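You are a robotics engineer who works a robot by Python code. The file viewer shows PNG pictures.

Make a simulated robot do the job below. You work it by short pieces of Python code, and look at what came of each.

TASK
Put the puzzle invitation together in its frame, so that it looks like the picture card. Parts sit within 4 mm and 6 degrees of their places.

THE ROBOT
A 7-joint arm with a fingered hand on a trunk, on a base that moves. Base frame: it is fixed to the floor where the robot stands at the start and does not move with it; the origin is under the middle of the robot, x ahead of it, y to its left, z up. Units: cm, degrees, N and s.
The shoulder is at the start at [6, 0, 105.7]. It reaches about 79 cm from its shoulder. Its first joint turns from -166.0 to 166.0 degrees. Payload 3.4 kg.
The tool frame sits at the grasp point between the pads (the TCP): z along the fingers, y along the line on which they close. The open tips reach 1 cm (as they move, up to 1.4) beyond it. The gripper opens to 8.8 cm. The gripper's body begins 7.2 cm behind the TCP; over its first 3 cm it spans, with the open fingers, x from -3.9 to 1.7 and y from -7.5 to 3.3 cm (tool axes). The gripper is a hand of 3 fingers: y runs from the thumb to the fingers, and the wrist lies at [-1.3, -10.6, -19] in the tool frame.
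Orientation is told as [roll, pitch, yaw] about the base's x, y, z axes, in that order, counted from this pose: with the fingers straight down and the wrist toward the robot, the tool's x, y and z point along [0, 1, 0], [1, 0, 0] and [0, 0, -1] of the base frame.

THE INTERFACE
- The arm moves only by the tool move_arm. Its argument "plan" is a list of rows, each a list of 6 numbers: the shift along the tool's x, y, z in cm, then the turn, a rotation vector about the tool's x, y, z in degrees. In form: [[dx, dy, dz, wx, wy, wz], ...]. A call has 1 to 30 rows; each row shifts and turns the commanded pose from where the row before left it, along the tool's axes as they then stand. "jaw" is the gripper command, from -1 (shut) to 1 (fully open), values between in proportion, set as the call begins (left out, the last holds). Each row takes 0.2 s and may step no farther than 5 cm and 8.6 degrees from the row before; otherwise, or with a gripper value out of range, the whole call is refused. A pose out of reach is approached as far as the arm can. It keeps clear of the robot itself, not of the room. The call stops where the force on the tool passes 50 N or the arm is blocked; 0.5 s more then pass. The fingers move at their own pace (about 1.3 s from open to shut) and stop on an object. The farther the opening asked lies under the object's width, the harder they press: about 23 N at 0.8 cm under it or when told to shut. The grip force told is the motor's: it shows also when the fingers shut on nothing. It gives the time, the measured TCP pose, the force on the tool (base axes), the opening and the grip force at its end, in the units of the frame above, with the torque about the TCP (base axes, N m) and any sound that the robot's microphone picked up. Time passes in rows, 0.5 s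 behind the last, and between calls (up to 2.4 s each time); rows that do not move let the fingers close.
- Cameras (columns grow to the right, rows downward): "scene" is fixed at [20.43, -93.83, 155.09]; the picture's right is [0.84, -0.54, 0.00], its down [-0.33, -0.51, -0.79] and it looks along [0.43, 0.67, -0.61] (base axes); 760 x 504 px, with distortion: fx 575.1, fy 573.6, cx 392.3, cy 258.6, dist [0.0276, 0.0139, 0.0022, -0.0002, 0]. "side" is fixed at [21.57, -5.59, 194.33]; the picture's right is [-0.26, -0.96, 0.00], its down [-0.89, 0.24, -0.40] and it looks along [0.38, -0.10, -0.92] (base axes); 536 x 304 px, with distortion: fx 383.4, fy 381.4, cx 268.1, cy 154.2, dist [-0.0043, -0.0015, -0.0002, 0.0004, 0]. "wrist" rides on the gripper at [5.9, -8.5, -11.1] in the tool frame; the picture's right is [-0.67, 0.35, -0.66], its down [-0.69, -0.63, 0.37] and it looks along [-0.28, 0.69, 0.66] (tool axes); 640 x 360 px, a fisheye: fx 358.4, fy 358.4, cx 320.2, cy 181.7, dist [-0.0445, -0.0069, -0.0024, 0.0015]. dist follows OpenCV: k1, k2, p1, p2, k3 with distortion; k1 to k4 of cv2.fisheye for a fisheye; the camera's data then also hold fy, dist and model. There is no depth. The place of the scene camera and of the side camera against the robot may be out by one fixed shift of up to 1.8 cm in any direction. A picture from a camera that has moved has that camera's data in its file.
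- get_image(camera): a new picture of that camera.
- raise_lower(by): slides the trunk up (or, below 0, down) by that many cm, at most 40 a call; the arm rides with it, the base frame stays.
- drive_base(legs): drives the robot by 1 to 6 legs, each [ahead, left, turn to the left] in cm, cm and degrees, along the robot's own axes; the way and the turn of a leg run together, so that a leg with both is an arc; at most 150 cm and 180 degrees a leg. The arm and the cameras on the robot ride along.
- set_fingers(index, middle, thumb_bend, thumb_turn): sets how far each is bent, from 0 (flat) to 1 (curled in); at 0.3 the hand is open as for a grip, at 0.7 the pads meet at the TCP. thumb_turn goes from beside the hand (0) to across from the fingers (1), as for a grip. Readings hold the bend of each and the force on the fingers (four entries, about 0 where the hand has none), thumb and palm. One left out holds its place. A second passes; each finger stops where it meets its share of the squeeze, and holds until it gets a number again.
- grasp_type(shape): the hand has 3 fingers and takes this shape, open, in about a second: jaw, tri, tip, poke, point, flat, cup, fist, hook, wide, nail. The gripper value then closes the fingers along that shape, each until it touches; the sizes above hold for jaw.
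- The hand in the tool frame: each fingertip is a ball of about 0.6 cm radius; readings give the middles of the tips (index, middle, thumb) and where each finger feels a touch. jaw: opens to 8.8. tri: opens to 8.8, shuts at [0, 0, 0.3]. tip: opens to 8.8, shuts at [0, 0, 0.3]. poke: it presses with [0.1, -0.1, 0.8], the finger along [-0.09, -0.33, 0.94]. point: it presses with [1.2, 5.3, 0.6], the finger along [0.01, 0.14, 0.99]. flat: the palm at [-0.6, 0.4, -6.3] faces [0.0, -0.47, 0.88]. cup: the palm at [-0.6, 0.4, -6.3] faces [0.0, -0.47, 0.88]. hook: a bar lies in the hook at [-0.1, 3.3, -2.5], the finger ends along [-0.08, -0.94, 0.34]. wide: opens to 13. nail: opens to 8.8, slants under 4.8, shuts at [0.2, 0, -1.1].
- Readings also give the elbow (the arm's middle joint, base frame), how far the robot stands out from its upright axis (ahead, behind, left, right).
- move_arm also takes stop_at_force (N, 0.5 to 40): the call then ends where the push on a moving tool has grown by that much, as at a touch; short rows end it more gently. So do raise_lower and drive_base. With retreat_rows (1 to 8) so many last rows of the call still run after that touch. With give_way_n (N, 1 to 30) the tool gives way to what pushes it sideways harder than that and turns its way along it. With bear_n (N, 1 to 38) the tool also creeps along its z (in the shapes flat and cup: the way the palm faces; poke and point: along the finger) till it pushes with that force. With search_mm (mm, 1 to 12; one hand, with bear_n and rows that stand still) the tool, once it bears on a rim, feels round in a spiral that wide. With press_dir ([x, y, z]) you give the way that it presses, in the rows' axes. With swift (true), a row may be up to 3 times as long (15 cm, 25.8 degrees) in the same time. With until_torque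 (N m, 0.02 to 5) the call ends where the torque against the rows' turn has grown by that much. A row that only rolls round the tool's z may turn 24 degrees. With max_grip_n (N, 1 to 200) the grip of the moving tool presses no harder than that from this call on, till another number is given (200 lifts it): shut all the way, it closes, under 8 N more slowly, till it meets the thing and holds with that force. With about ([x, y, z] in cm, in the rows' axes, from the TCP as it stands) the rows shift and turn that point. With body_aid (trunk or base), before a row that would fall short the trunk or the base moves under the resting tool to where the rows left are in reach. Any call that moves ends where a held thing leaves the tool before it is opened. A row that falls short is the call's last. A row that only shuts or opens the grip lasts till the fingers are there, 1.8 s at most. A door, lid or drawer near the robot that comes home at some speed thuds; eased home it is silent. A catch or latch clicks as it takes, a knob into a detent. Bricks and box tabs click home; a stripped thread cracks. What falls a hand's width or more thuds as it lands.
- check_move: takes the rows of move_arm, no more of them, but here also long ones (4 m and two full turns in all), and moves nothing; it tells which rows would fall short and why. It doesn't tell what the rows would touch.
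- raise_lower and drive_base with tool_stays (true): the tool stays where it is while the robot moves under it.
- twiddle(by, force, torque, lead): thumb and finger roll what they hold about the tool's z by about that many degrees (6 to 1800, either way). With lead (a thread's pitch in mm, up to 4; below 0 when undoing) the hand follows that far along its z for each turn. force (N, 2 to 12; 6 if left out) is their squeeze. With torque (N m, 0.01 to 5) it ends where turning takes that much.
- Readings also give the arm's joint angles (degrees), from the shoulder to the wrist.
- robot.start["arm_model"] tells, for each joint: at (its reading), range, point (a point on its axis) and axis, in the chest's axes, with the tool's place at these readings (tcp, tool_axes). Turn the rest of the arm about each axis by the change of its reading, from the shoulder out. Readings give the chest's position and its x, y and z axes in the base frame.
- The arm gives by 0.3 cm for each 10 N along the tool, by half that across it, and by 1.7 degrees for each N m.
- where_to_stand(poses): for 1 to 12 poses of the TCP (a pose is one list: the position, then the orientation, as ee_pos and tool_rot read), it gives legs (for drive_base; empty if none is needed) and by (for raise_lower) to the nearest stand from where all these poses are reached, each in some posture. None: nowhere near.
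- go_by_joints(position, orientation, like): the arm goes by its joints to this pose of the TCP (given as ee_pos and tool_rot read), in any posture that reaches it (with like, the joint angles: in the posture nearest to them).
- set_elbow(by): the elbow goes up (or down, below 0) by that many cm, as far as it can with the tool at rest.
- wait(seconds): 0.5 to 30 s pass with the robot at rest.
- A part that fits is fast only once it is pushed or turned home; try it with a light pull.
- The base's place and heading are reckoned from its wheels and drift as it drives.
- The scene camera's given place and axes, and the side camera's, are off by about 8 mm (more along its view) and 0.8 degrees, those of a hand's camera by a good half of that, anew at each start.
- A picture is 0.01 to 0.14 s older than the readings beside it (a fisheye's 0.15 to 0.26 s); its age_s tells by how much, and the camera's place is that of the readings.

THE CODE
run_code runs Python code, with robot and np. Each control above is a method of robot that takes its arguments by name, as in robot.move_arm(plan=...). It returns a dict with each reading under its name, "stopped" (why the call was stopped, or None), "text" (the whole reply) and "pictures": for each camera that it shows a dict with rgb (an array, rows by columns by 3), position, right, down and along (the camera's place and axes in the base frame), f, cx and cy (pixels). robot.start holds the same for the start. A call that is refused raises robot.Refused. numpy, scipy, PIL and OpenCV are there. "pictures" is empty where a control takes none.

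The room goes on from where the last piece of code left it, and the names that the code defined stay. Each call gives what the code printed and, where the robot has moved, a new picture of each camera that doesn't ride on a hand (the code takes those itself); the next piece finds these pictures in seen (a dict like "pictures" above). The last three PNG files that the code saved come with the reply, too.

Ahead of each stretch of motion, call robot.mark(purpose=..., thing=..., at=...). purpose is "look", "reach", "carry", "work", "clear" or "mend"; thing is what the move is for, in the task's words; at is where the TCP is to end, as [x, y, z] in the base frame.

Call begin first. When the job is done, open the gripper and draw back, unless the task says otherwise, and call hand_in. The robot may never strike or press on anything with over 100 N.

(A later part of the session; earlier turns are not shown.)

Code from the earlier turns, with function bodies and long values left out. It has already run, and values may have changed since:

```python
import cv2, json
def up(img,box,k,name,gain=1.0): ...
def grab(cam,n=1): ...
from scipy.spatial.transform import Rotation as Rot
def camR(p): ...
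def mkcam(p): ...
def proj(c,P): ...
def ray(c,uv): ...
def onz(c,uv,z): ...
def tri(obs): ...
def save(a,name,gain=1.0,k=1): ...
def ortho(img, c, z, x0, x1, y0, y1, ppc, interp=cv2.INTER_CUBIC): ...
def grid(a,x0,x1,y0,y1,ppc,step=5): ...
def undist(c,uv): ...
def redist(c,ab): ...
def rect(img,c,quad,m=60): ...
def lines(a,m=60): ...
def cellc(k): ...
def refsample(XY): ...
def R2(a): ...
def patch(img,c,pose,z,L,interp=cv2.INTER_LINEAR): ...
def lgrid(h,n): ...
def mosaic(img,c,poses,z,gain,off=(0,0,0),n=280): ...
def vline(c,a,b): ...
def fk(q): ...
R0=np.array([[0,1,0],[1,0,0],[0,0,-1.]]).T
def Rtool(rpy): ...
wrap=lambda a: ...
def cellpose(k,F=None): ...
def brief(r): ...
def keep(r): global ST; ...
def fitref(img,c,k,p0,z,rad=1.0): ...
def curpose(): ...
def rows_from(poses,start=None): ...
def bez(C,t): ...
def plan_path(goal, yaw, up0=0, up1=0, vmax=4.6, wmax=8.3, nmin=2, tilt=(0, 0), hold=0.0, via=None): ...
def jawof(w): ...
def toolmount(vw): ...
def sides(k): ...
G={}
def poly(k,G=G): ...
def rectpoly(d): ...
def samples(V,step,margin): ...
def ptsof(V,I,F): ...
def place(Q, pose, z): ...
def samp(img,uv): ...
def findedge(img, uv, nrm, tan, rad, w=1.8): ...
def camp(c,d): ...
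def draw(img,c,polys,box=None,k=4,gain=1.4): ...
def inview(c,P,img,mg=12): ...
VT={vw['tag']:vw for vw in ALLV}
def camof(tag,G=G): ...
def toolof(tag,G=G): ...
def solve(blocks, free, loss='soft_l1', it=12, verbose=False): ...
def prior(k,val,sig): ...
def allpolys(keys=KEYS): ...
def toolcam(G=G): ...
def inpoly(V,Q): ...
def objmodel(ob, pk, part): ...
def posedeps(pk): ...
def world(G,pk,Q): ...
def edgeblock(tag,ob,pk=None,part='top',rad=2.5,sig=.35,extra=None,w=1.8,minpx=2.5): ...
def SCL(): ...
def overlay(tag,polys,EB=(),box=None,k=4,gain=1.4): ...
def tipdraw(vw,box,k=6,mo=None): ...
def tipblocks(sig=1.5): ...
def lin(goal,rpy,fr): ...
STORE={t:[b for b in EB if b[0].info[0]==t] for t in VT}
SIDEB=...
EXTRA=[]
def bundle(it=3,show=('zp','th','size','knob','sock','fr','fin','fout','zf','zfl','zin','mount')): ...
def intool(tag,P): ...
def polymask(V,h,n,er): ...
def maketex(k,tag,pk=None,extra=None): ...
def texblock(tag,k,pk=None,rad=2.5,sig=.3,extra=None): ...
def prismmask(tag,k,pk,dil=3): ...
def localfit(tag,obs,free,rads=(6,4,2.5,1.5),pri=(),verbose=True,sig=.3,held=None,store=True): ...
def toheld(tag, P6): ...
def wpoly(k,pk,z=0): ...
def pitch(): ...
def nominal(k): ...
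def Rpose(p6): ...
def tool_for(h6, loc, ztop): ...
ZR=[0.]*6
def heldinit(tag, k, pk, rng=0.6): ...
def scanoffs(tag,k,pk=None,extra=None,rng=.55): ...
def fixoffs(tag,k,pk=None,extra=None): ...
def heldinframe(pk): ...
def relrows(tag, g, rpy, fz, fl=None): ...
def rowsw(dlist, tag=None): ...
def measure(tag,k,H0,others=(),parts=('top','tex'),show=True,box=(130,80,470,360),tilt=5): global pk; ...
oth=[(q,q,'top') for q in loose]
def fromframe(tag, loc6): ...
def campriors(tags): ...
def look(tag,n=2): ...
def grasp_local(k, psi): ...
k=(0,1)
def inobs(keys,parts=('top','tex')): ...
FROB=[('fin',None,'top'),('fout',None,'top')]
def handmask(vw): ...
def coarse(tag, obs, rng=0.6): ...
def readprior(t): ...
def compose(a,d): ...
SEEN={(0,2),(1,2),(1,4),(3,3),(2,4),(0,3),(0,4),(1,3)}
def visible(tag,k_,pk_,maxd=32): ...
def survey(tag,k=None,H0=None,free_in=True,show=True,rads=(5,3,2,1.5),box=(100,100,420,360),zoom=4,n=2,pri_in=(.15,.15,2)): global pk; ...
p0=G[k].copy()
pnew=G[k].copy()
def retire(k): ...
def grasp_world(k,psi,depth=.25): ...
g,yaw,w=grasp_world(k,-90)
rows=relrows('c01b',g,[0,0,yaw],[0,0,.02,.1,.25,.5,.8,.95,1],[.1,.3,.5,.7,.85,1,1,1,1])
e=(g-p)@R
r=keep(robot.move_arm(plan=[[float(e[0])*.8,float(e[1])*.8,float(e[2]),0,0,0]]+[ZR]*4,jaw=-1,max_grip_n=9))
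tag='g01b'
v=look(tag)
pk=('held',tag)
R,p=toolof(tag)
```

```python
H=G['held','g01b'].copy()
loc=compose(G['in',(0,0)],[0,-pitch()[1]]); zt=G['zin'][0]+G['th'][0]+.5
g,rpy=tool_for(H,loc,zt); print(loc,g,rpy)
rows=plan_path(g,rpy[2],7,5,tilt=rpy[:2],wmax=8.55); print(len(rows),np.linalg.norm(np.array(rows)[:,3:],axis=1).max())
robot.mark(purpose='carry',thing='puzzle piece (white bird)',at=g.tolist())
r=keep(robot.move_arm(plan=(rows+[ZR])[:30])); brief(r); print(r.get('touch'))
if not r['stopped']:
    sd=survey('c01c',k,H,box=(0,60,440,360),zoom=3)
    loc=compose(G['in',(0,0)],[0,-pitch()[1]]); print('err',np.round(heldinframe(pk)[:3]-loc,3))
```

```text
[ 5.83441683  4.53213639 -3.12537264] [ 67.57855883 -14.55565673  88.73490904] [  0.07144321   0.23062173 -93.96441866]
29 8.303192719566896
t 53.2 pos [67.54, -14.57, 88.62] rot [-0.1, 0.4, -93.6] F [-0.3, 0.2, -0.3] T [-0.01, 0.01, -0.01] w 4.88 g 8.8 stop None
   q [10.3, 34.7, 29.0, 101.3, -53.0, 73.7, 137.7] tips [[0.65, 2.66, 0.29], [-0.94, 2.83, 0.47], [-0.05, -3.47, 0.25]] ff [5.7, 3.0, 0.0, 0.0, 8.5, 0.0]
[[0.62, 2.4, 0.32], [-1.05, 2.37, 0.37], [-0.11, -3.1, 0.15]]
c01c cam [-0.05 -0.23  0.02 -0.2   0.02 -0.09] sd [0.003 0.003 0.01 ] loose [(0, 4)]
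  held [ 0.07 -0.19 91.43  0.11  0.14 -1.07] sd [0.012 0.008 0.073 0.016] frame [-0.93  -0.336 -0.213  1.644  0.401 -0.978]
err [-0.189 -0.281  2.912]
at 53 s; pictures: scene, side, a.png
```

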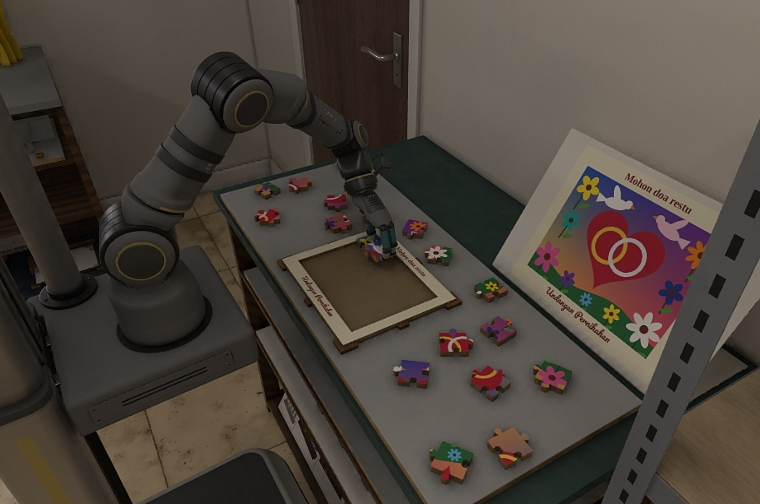

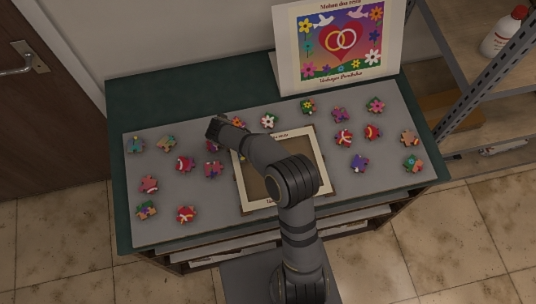

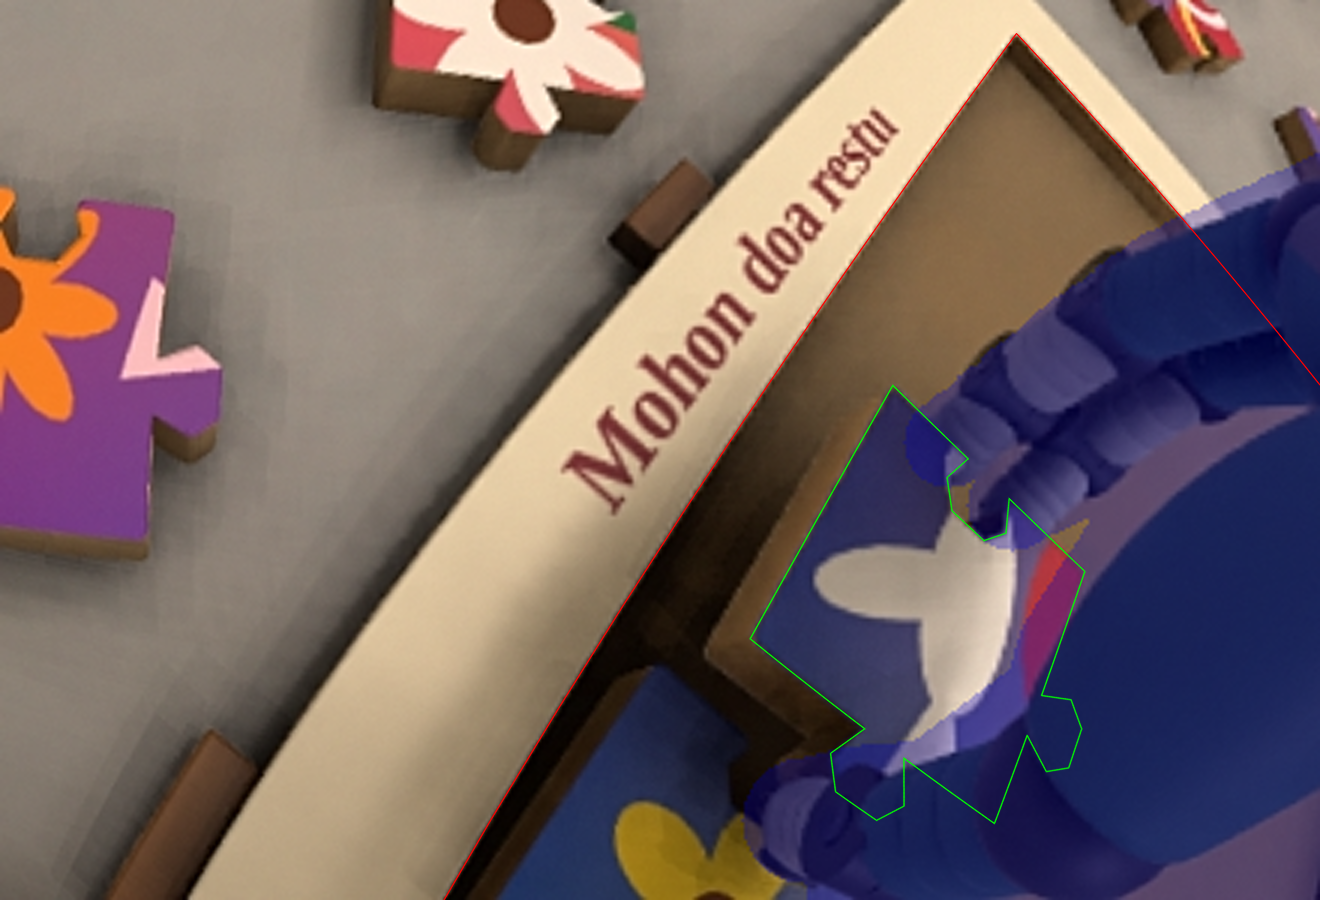

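```python
def visible(tag,k_,pk_,maxd=32,frac=.15):
    c=camof(tag); V=poly(k_); Q=ptsof(V,*samples(V,.3,.05))[0]; P=world(G,pk_,np.c_[Q,np.zeros(len(Q))]); uv=proj(c,P); iu=np.clip(uv.round().astype(int),0,[639,359])
    return np.linalg.norm(P.mean(0)-c['t'])<maxd and ((uv>8).all(1)&(uv<[632,352]).all(1)&(VT[tag]['hm'][iu[:,1],iu[:,0]]==0)&((P-c['t'])@c['R'][:,2]>0)).mean()>frac
SEEN|={(3,4)}
sd=survey('c01c',k,G[pk],show=False)
def target01(): return compose(G['in',(0,0)],[0,-pitch()[1]])
def step(tag,loc,zt,fz,fl,**kw):
    global g
    g,rpy=tool_for(G['held',tag],loc,zt); rows=relrows(tag,g,rpy,fz,fl)
    print('  shift',np.round(g-toolof(tag)[1],3),'turn',np.round(np.array(rows)[:,3:].sum(0),2))
    r=keep(robot.move_arm(plan=rows,**kw)); brief(r); return r
zt=G['zin'][0]+G['th'][0]+.15
r=step('c01c',target01(),zt,[.2,.6,1],[.55,.9,1])
sd=survey('c01d',k,G[pk],box=(130,160,400,360),zoom=4)
print('err',np.round(heldinframe(pk)[:4]-np.r_[target01(),zt],3))
```

```text
c01c cam [-0.05 -0.22  0.03 -0.18  0.02 -0.08] sd [0.002 0.003 0.008] loose [(0, 4), (3, 4)]
  in (0, 0) [-0.46  -0.017 -3.174] moved [ 0.03  0.05 -0.05] sd [0.004 0.005 0.105]
  held [ 0.07 -0.19 91.44  0.11  0.14 -1.07] sd [0.012 0.008 0.073 0.016] frame [-0.928 -0.331 -0.202  1.655  0.419 -0.972]
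  shift [ 0.226  0.302 -0.322] turn [-0.41 -0.96  2.98]
t 54.2 pos [67.74, -14.23, 88.3] rot [-1.0, 0.0, -96.4] F [0.3, 0.0, -0.4] T [0.0, 0.03, -0.03] w 4.81 g 9.5 stop None
   q [8.9, 37.5, 28.4, 98.0, -52.0, 76.4, 138.9] tips [[0.57, 2.79, 0.24], [-0.94, 2.83, 0.47], [0.02, -3.52, 0.12]] ff [5.7, 2.7, 0.0, 0.0, 8.5, 0.0]
c01d cam [-0.05 -0.18 -0.05 -0.17 -0.01  0.01] sd [0.002 0.003 0.008] loose [(0, 4), (3, 4)]
  in (0, 0) [-0.451 -0.019 -3.507] moved [ 0.01 -0.   -0.33] sd [0.004 0.005 0.127]
  held [ 0.08 -0.15 90.47  0.13  0.61 -1.25] sd [0.012 0.007 0.07  0.015] frame [-0.684  0.014 -3.873  1.211  0.444 -0.302]
err [ 0.048  0.024 -0.367 -0.125]
at 54 s; pictures: scene, side, a.png
```

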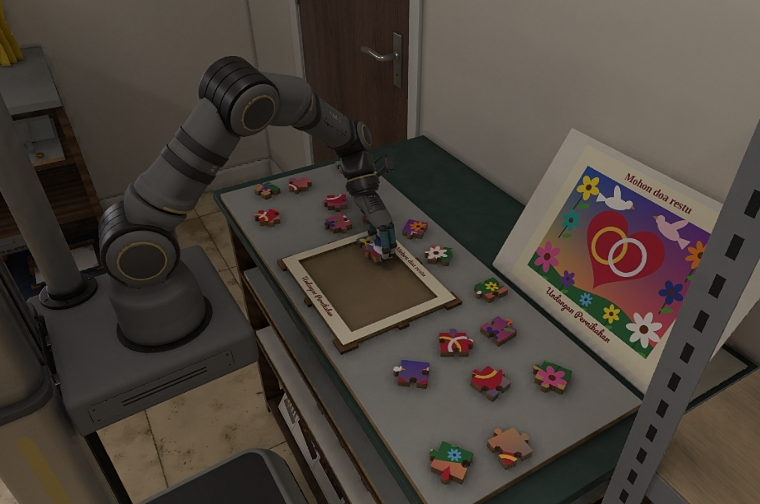

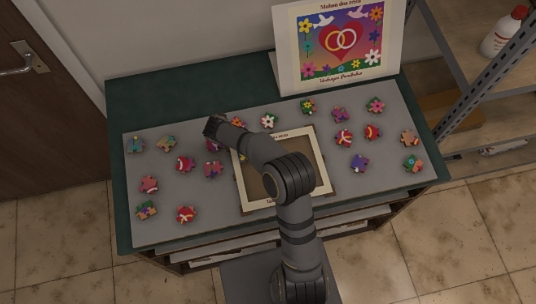

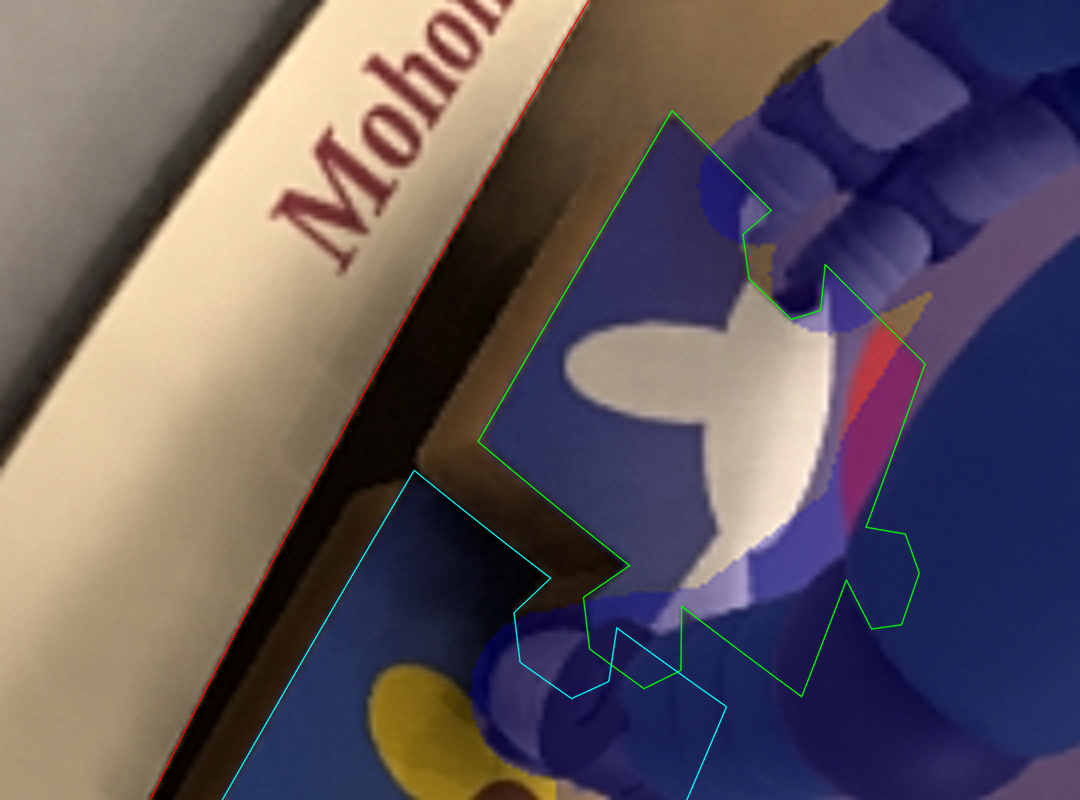

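```python
robot.mark(purpose='work',thing='puzzle piece (white bird)',at=(g-[0,0,.5]).tolist())
rows=rowsw([(-.06,-.02,0),(0,0,-.08),(0,0,-.1),(0,0,-.1),(0,0,-.1),(0,0,-.1)],'c01d')
r=keep(robot.move_arm(plan=rows,stop_at_force=3)); brief(r); print(r.get('touch'))
sd=survey('c01e',k,G[pk],box=(130,160,400,360),zoom=4)
print('err',np.round(heldinframe(pk)[:4]-np.r_[target01(),G['zin']+G['th']],3))
```

```text
t 55.9 pos [67.76, -14.29, 88.08] rot [-0.9, 0.1, -96.4] F [-0.6, -1.4, 1.9] T [0.01, -0.02, -0.03] w 4.85 g 8.6 stop stopped in row 6: the force on the tool changed by as much as was asked; the commanded pose now lies on the row's line, as far along as the tool got
   q [8.9, 37.5, 28.3, 98.0, -52.0, 76.1, 138.9] tips [[0.46, 2.84, 0.29], [-0.94, 2.83, 0.47], [0.02, -3.52, 0.12]] ff [6.0, 2.9, 0.0, 0.0, 8.0, 0.0]
[[0.49, 2.37, 0.17], [-1.02, 2.42, 0.32], [0.09, -3.09, 0.37]]
c01e cam [-0.02 -0.14 -0.02 -0.21  0.03  0.02] sd [0.002 0.003 0.008] loose [(0, 4), (3, 4)]
  in (0, 0) [-0.45  -0.005 -3.41 ] moved [0.   0.01 0.1 ] sd [0.004 0.006 0.127]
  held [ 0.08 -0.13 88.97  0.14  0.71 -1.28] sd [0.011 0.007 0.069 0.014] frame [-0.604 -0.009 -5.328  1.077  0.613 -0.359]
err [ 0.12  -0.013 -1.918 -0.109]
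at 56 s; pictures: scene, side, a.png
```

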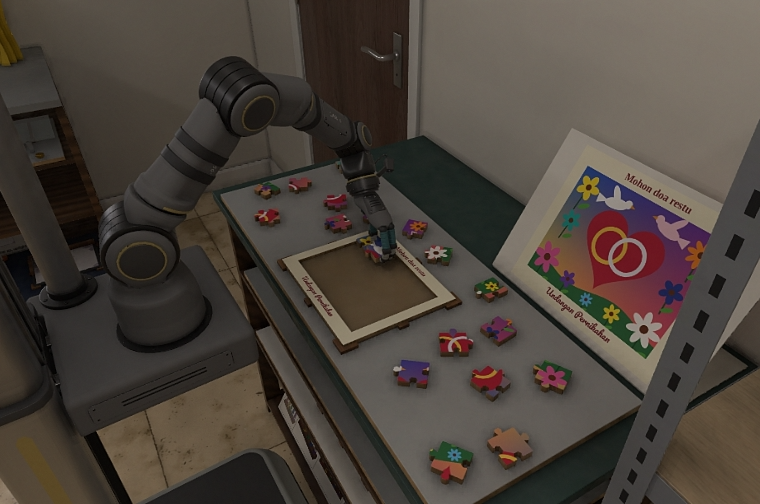

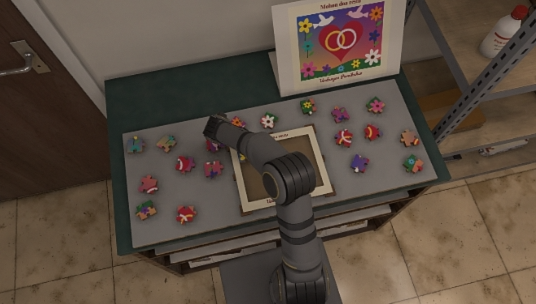

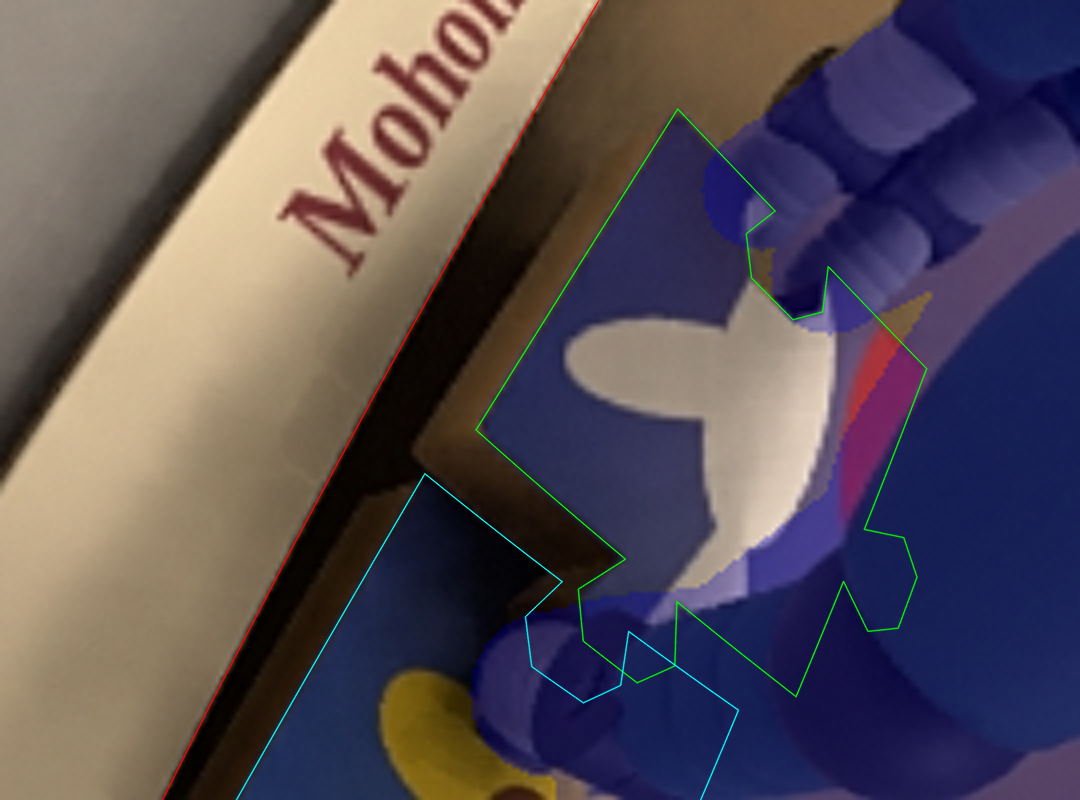

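```python
import io,contextlib
for i in range(3):
    with contextlib.redirect_stdout(io.StringIO()): survey('c01f%d'%i,k,G[pk],show=False,n=2)
    STORE.pop('c01f%d'%i)
    print(np.round(G[pk],3),np.round(heldinframe(pk)[:4]-np.r_[target01(),G['zin']+G['th']],3),np.round(G['in',(0,0)],3),np.round(toolof(pk[1])[1],3))
for t in('c01c','c01d','c01e'): print(t,np.round(toolof(t)[1],3),np.round(Rot.from_matrix(toolof(t)[0]@R0.T).as_euler('xyz',degrees=True),2))
save(VT['c01f2']['img'][200:360,200:380],'a.png',2.6,7)
save(seen['scene']['rgb'][205:275,345:415],'b.png',2.6,12)
```

```text
[ 0.086 -0.127 88.983  0.143  0.695 -1.276] [ 0.118 -0.013 -1.923 -0.109] [ 6.124  9.171 -3.394] [ 67.741 -14.456  88.102]
[ 0.086 -0.127 88.982  0.143  0.692 -1.277] [ 0.12  -0.013 -1.91  -0.108] [ 6.124  9.171 -3.409] [ 67.741 -14.456  88.102]
[ 0.086 -0.127 88.989  0.143  0.685 -1.284] [ 0.122 -0.014 -1.877 -0.107] [ 6.124  9.171 -3.435] [ 67.741 -14.456  88.103]
c01c [ 67.467 -14.776  88.717] [ -0.11   0.28 -93.65]
c01d [ 67.68  -14.442  88.249] [ -0.95  -0.18 -96.36]
c01e [ 67.741 -14.456  88.1  ] [ -0.92  -0.08 -96.31]
at 56 s; pictures: a.png, b.png
```

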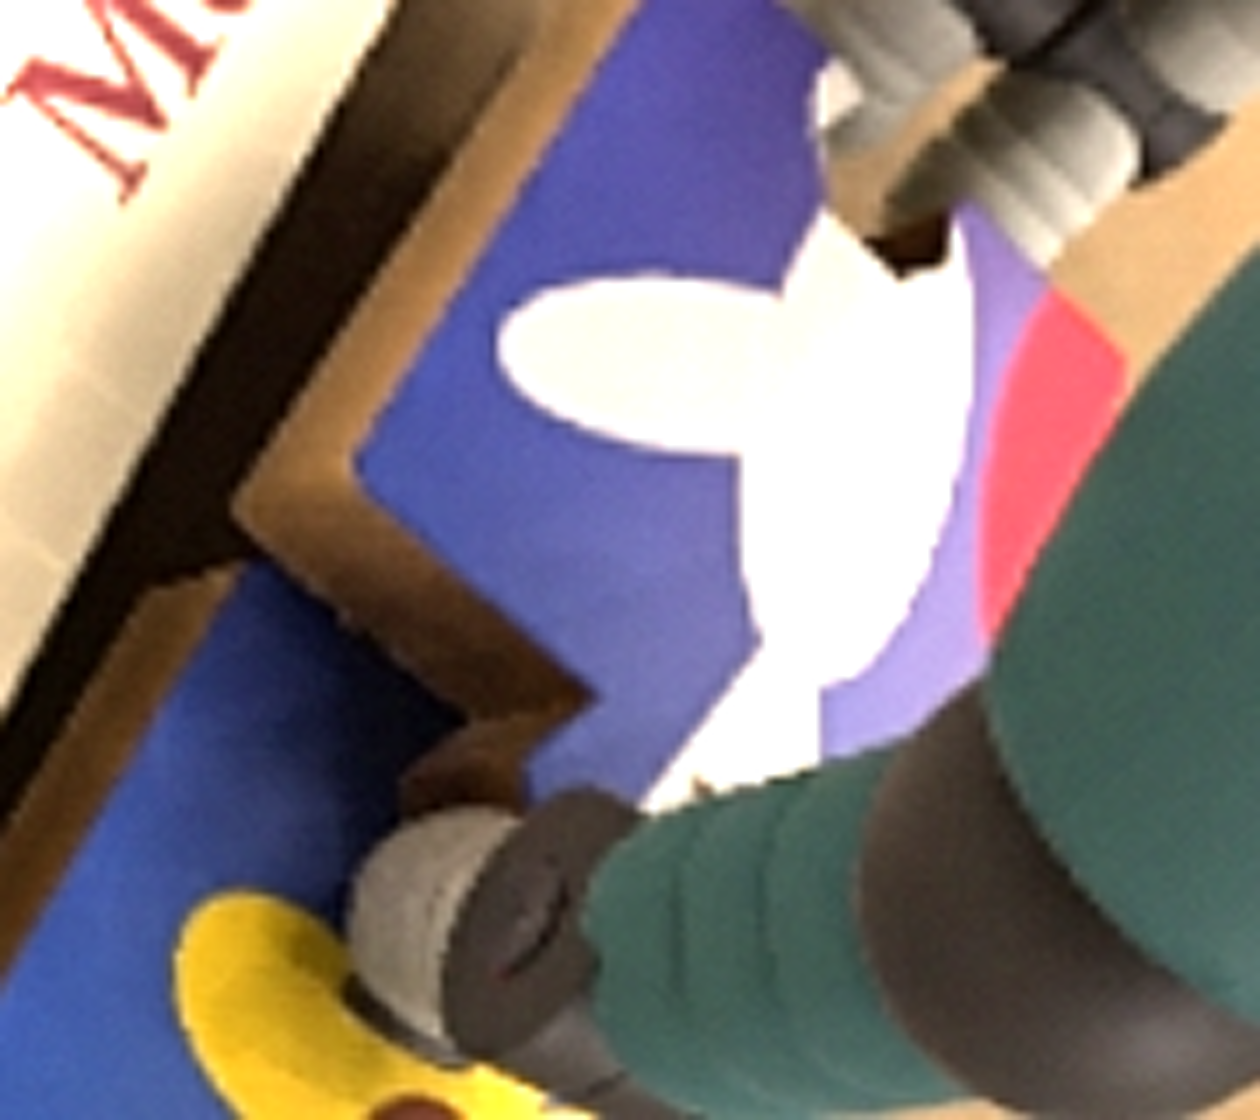

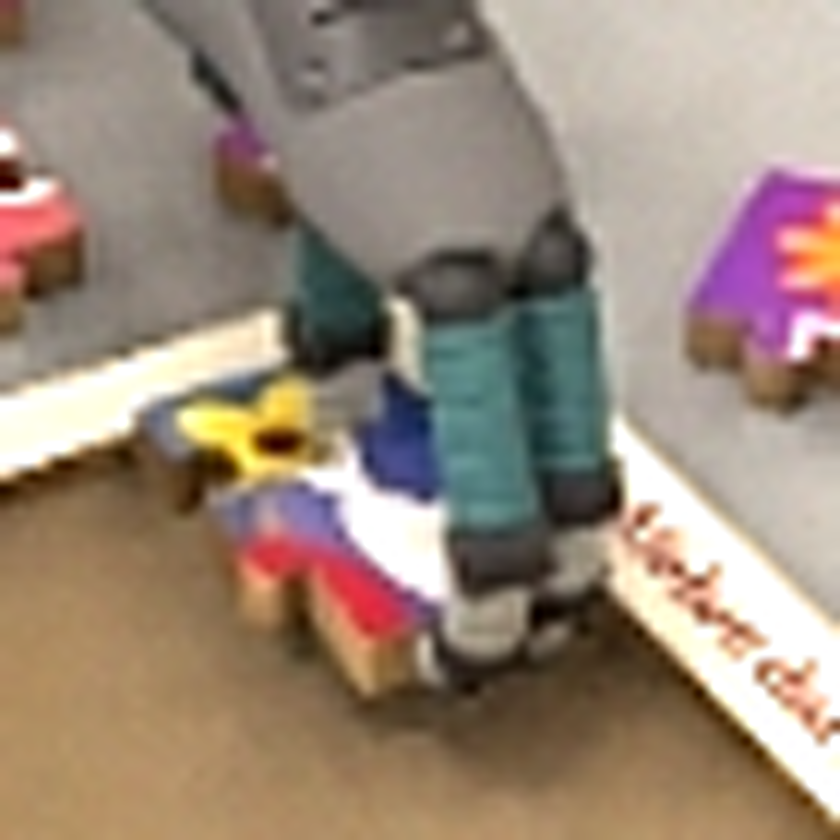

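```python
def crop(tag,box,k=10,gain=2.0):
    x0,y0,x1,y1=box; return cv2.resize(np.clip(VT[tag]['img'][y0:y1,x0:x1]*gain,0,255).astype(np.uint8),None,fx=k,fy=k,interpolation=cv2.INTER_CUBIC)
save(np.hstack([crop('pitch00',(15,160,125,255),8),crop('pitch00',(118,80,228,175),8)]),'a.png')
save(np.hstack([crop('c01c',(115,55,225,125),8,1.7),crop('c01c',(0,150,90,220),8,1.7)]),'b.png')
```

```text
at 56 s; pictures: a.png, b.png
```

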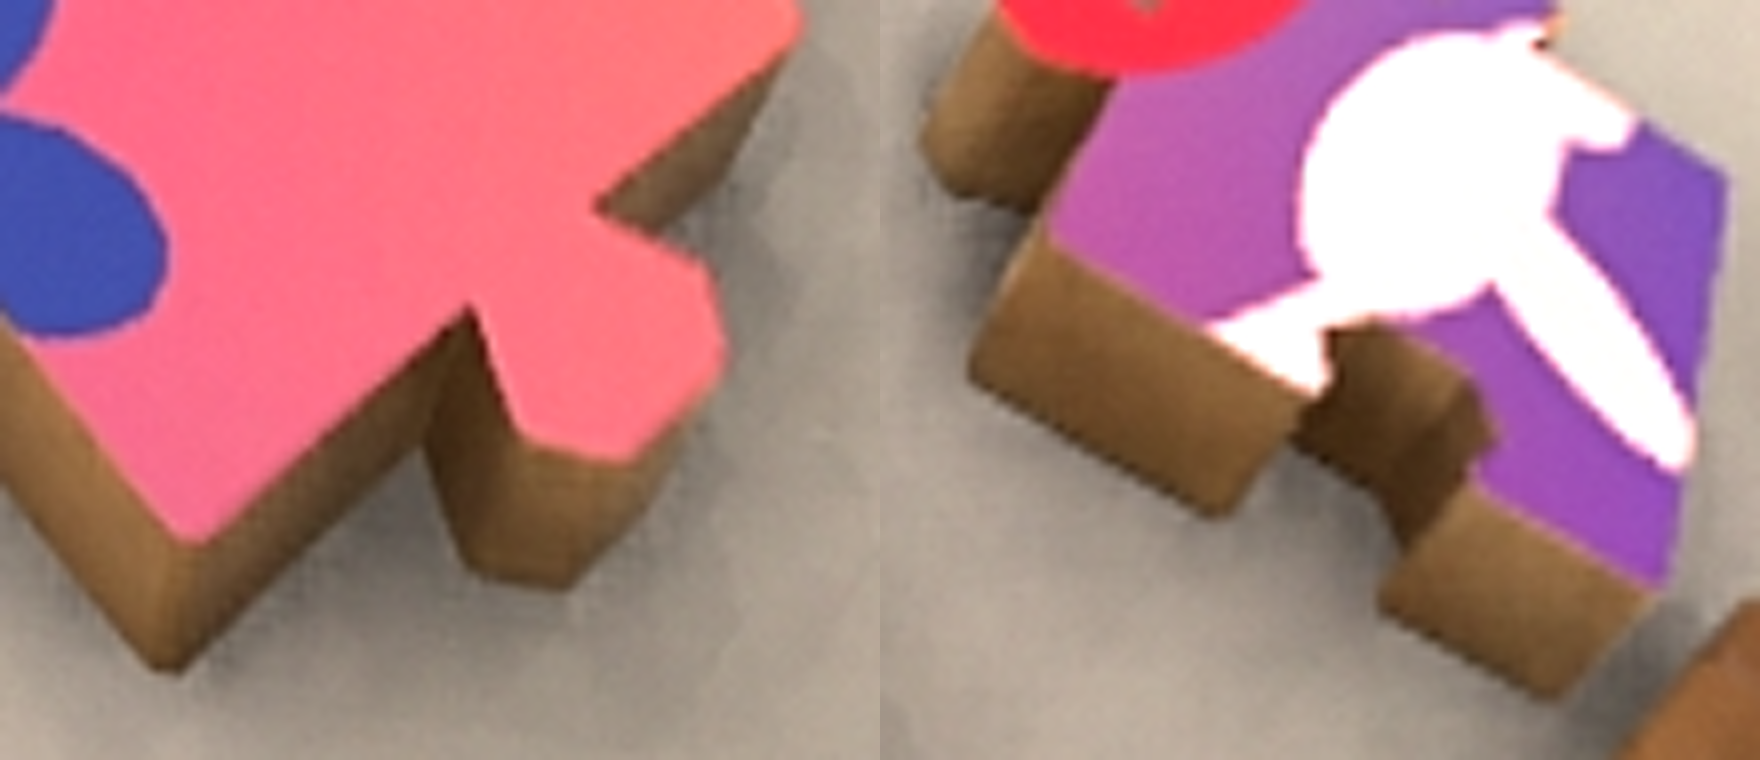

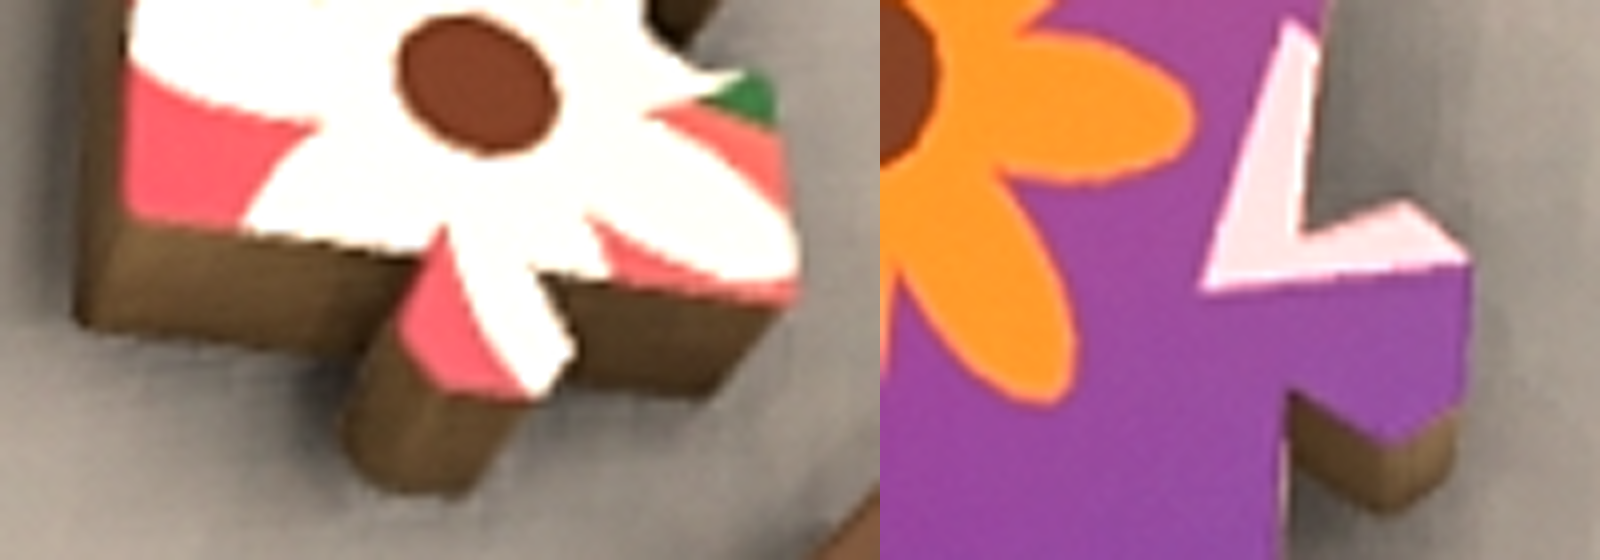

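```python
def piecepose(loc,h0,s_,cdir):
    # piece with its low corner (cdir) where it would be at loc, that corner's underside h0 over the laid pieces' top, rising by slope s_ away from it
    cdir=np.array(cdir,float); cl=np.r_[cdir*G['size']/2,-G['th'][0]]
    Rz=Rot.from_euler('z',loc[2]+G['fr'][2],degrees=True).as_matrix(); s_=np.ones(2)*s_
    Rt_=Rot.from_rotvec([-cdir[1]*s_[1],cdir[0]*s_[0],0]).as_matrix()
    cw=place(np.array(loc[:2]),G['fr'],0)+Rz@np.r_[cl[:2],0]; cw[2]=G['zin'][0]+h0
    Rp=Rz@Rt_; return cw-Rp@cl,Rp
def toolpose(H,pp):
    pw,Rp=pp; Rw=Rp@Rpose(H).T; return pw-Rw@np.array([H[0],H[1],H[3]]),Rw@R0
def rows_via(tag,pps):
    R,p=toolof(tag); return rows_from([toolpose(G['held',tag],pp) for pp in pps],start=(p,R))
def report(k,loc,cdir):
    V=poly(k); Pb=world(G,pk,np.c_[V,np.full(len(V),-G['th'][0])]); cdir=np.array(cdir,float)
    c=world(G,pk,np.r_[cdir*G['size']/2,-G['th'][0]][None])[0]; f=heldinframe(pk)
    cf=R2(-G['fr'][2])@(c[:2]-G['fr'][:2]); ct=compose(loc,cdir*G['size']/2)[:2]
    print('  corner off',np.round(R2(-loc[2])@(cf-ct),3),'h',round(c[2]-G['zin'][0],3),'yaw',round(f[2]-loc[2],2),'tilt',np.round(f[4:],1),'centre h',round(f[3]-G['zin'][0]-G['th'][0],3))
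tag='c01f2'; cd=(1,1); loc=target01(); off=compose(loc,[-.17,-.15])
print(loc)
f=heldinframe(('held',tag)); cur=np.r_[f[:3]]
pps=[piecepose(cur,.05,.03,cd),piecepose((cur+off)/2,.1,.08,cd),piecepose(off,.05,.12,cd),piecepose(off,-.05,.12,cd),piecepose(off,-.13,.12,cd),piecepose(off,-.2,.12,cd)]
rows=rows_via(tag,pps); print(np.round(rows,2))
r=keep(robot.move_arm(plan=rows+[ZR])); brief(r); print(r.get('touch'))
sd=survey('c01g',k,G['held',tag],box=(130,160,400,360),zoom=4); report(k,target01(),cd)
```

```text
[ 5.84864318  4.59165399 -3.43500929]
[[ 0.03 -0.03 -0.28 -2.28 -2.12  0.03]
 [-0.1   0.02 -0.25 -2.89 -2.85 -0.9 ]
 [-0.1   0.02 -0.1  -2.37 -2.23 -0.9 ]
 [ 0.01 -0.01  0.1   0.    0.    0.  ]
 [ 0.01 -0.01  0.08  0.    0.    0.  ]
 [ 0.01 -0.01  0.07  0.    0.    0.  ]]
t 57.3 pos [67.67, -14.22, 88.74] rot [-8.4, -7.3, -94.1] F [-0.1, -1.5, 3.5] T [0.08, 0.0, -0.01] w 5.03 g 8.8 stop None
   q [3.9, 43.4, 26.4, 89.7, -53.3, 87.3, 133.4] tips [[0.46, 2.84, 0.29], [-0.93, 2.86, 0.38], [0.05, -3.47, 0.29]] ff [5.3, 3.4, 0.0, 0.0, 12.0, 0.0]
[[0.55, 2.41, 0.31], [-0.93, 2.39, 0.44], [0.14, -3.27, 0.5]]
c01g cam [-0.05 -0.13 -0.11 -0.26  0.02 -0.07] sd [0.002 0.003 0.007] loose [(0, 4), (3, 4)]
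  in (0, 0) [-0.443  0.006 -3.337] moved [0.01 0.01 0.1 ] sd [0.004 0.006 0.117]
  held [ 0.07 -0.12 89.59  0.1  -0.07 -1.08] sd [0.011 0.007 0.069 0.015] frame [-0.683  0.105 -3.522  1.573 -7.693  7.193]
  corner off [-0.174 -0.093] h -0.168 yaw -0.18 tilt [-7.7  7.2] centre h 0.387
at 57 s; pictures: scene, side, a.png
```

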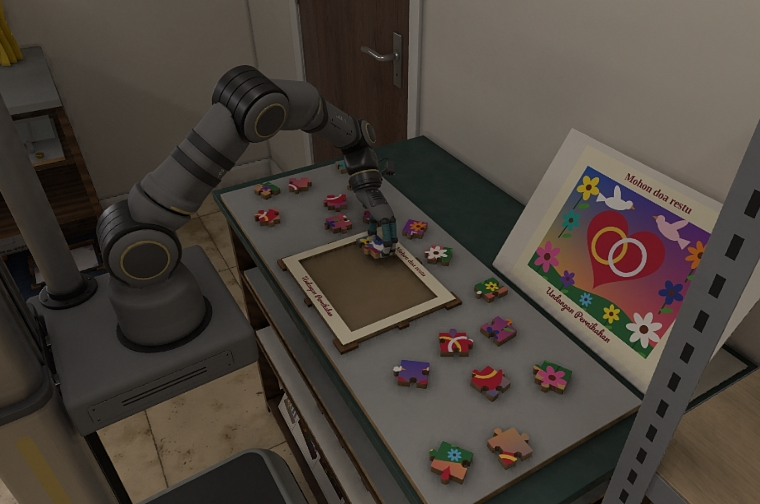

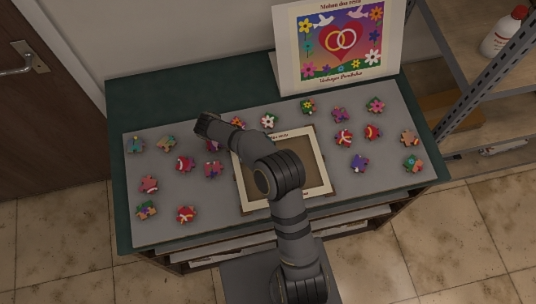

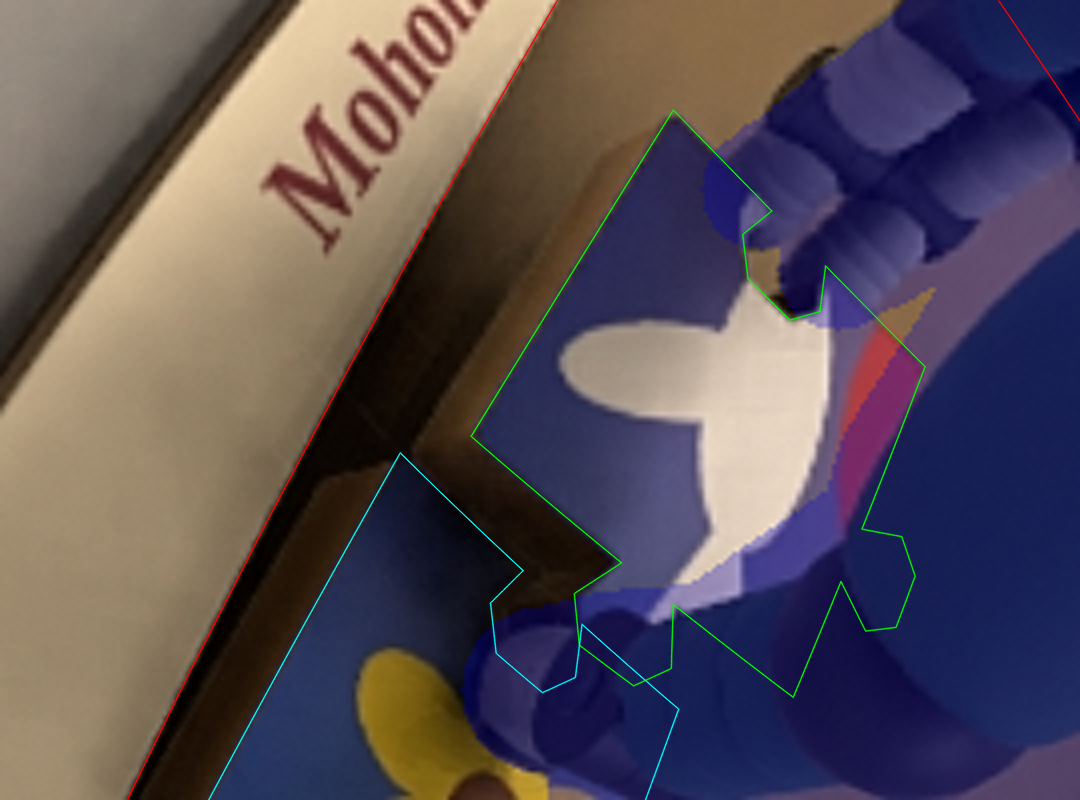

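```python
tag='c01g'; f=heldinframe(('held',tag)); a=compose(target01(),[-.174,-.093]); b=nominal(k)+[.22,.2,0]
pps=[piecepose(a+(b-a)*t,-.168,.13,cd) for t in(.15,.35,.55,.75,.9,1)]
rows=rows_via(tag,pps)
r=keep(robot.move_arm(plan=rows+[ZR],stop_at_force=10)); brief(r); print(r.get('touch'))
G['in',(0,0)]=np.array([6.45,9.17,-1.])
sd=survey('c01h',k,G['held',tag],box=(130,160,400,360),zoom=4,rads=(8,5,3,2,1.5),pri_in=(.4,.3,3)); report(k,target01(),cd)
```

```text
t 58.9 pos [68.74, -14.0, 88.55] rot [-8.6, -6.9, -91.4] F [-0.5, -0.8, 2.0] T [0.08, 0.0, 0.01] w 4.83 g 9.4 stop None
   q [3.4, 44.4, 26.3, 87.9, -54.6, 86.8, 130.8] tips [[0.46, 2.84, 0.29], [-1.0, 2.85, 0.33], [0.0, -3.52, 0.11]] ff [5.8, 3.2, 0.0, 0.0, 9.9, 0.0]
[[0.53, 2.37, 0.29], [-0.94, 2.43, 0.34], [-0.01, -3.15, 0.33]]
c01h cam [-0.13 -0.17  0.02 -0.1   0.18  0.01] sd [0.002 0.003 0.007] loose [(0, 4), (3, 3), (3, 4)]
  in (0, 0) [-0.152  0.112  0.021] moved [-0.03  0.12  1.02] sd [0.005 0.007 0.141]
  held [ 0.09 -0.18 90.41  0.1  -0.02 -1.82] sd [0.012 0.008 0.071 0.015] frame [ 0.242  0.318  0.218  1.558 -6.982  6.98 ]
  corner off [0.193 0.052] h -0.149 yaw 0.2 tilt [-7.  7.] centre h 0.372
at 59 s; pictures: scene, side, a.png
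```

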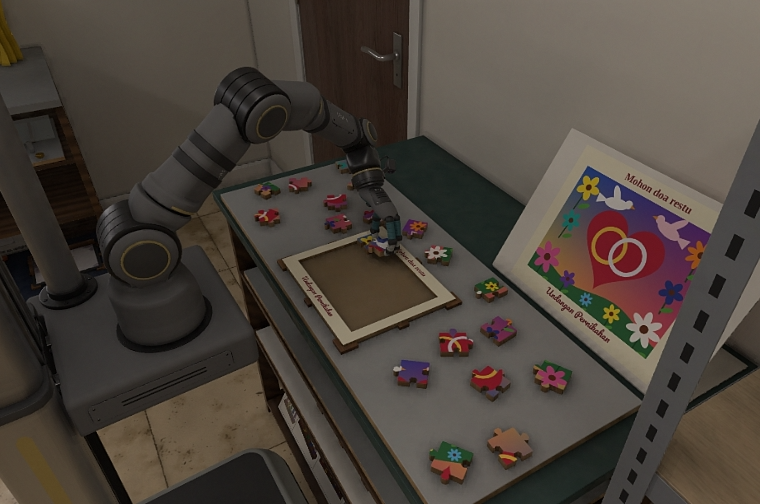

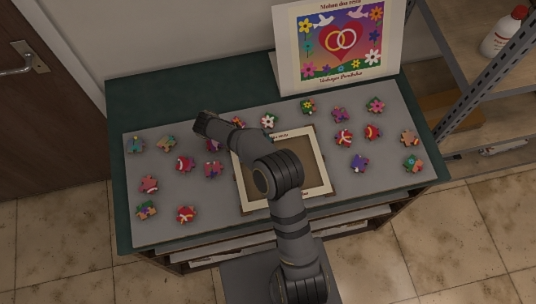

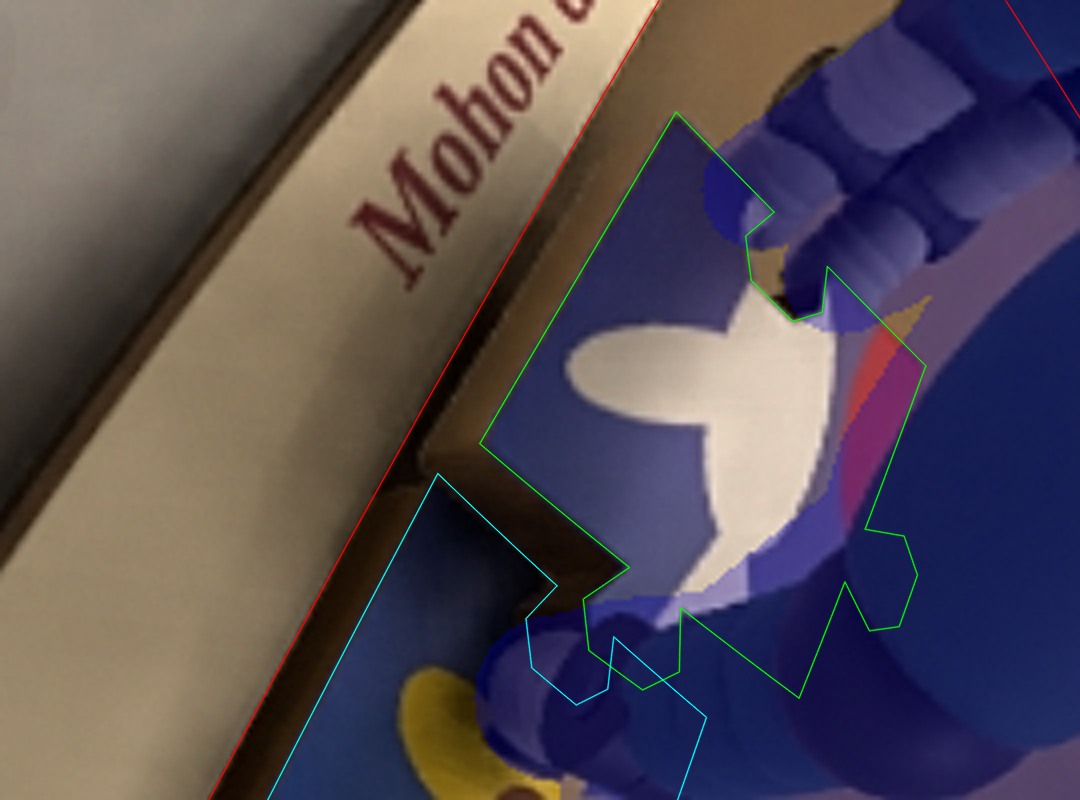

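```python
def ppose(loc,piv,h,gr):
    # piece placed as at loc, tipped about the underside point piv, which is h over the laid pieces' top; gr = rise per cm along X and Y
    cl=np.r_[piv,-G['th'][0]]; Rz=Rot.from_euler('z',loc[2]+G['fr'][2],degrees=True).as_matrix()
    Rt_=Rot.from_rotvec([gr[1],-gr[0],0]).as_matrix()
    cw=place(np.array(loc[:2]),G['fr'],0)+Rz@np.r_[cl[:2],0]; cw[2]=G['zin'][0]+h
    Rp=Rz@Rt_; return cw-Rp@cl,Rp
def state(loc,piv,pk_=None):
    pk_=pk_ or pk; c=world(G,pk_,np.r_[piv,-G['th'][0]][None])[0]; f=heldinframe(pk_)
    cf=R2(-G['fr'][2])@(c[:2]-G['fr'][:2]); d=R2(-loc[2])@(cf-compose(loc,piv)[:2])
    return np.r_[d,f[2]-loc[2]],c[2]-G['zin'][0],np.radians([-f[5],f[4]])
def report(k,loc,piv):
    d,h,gr=state(loc,piv); hc=world(G,pk,np.c_[rectpoly(G['size']),np.full(4,-G['th'][0])])[:,2]-G['zin'][0]
    print('  off',np.round(d,3),'h',round(h,3),'slope',np.round(gr,3),'corners TR,TL,BL,BR',np.round(hc,2))
tag='c01h'; piv=np.array([G['v',0,0][0]-.55,2.57]); loc=target01(); report(k,loc,piv)
d,h,gr=state(loc,piv); cur=compose(loc,d); off=compose(loc,[-.18,-.12]); g1=np.array([-.10,.12])
pps=[ppose(cur+(off-cur)*a,piv,hh,gr+(g1-gr)*b) for a,hh,b in[(.1,h+.2,.1),(.6,h+.2,.35),(1,.3,.65),(1,.25,.9),(1,.15,1),(1,.05,1),(1,-.03,1),(1,-.11,1),(1,-.19,1)]]
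rows=rows_via(tag,pps)
r=keep(robot.move_arm(plan=rows,stop_at_force=2.5)); brief(r); print(r.get('touch'))
sd=survey('c01i',k,G['held',tag],box=(130,160,400,360),zoom=4); report(k,target01(),piv)
```

```text
off [0.208 0.04  0.197] h 0.156 slope [-0.122 -0.122] corners TR,TL,BL,BR [ 0.4  -0.15  0.38  0.93]
t 61.0 pos [68.26, -14.5, 87.76] rot [-7.6, 6.6, -92.5] F [-0.4, -0.6, -0.8] T [-0.02, -0.04, -0.02] w 4.96 g 8.9 stop None
   q [12.6, 39.4, 29.3, 93.9, -47.4, 75.2, 125.7] tips [[0.46, 2.84, 0.29], [-0.94, 2.88, 0.31], [0.01, -3.49, 0.29]] ff [5.1, 3.2, 0.0, 0.1, 8.2, 0.0]
[[0.45, 2.41, 0.25], [-0.84, 2.4, 0.22], [0.05, -3.07, 0.2]]
c01i cam [-0.   -0.07 -0.02 -0.19  0.11 -0.02] sd [0.002 0.002 0.008] loose [(0, 4), (3, 4)]
  in (0, 0) [-0.137  0.102  0.082] moved [ 0.01 -0.01  0.06] sd [0.004 0.005 0.127]
  held [ 0.04 -0.13 89.83  0.14 -0.01 -0.69] sd [0.011 0.007 0.068 0.015] frame [-0.067 -0.104  0.132  0.69   6.418  6.978]
  off [-0.043 -0.091  0.05 ] h -0.117 slope [-0.122  0.112] corners TR,TL,BL,BR [-1.   -0.49  0.04 -0.47]
at 61 s; pictures: scene, side, a.png
```

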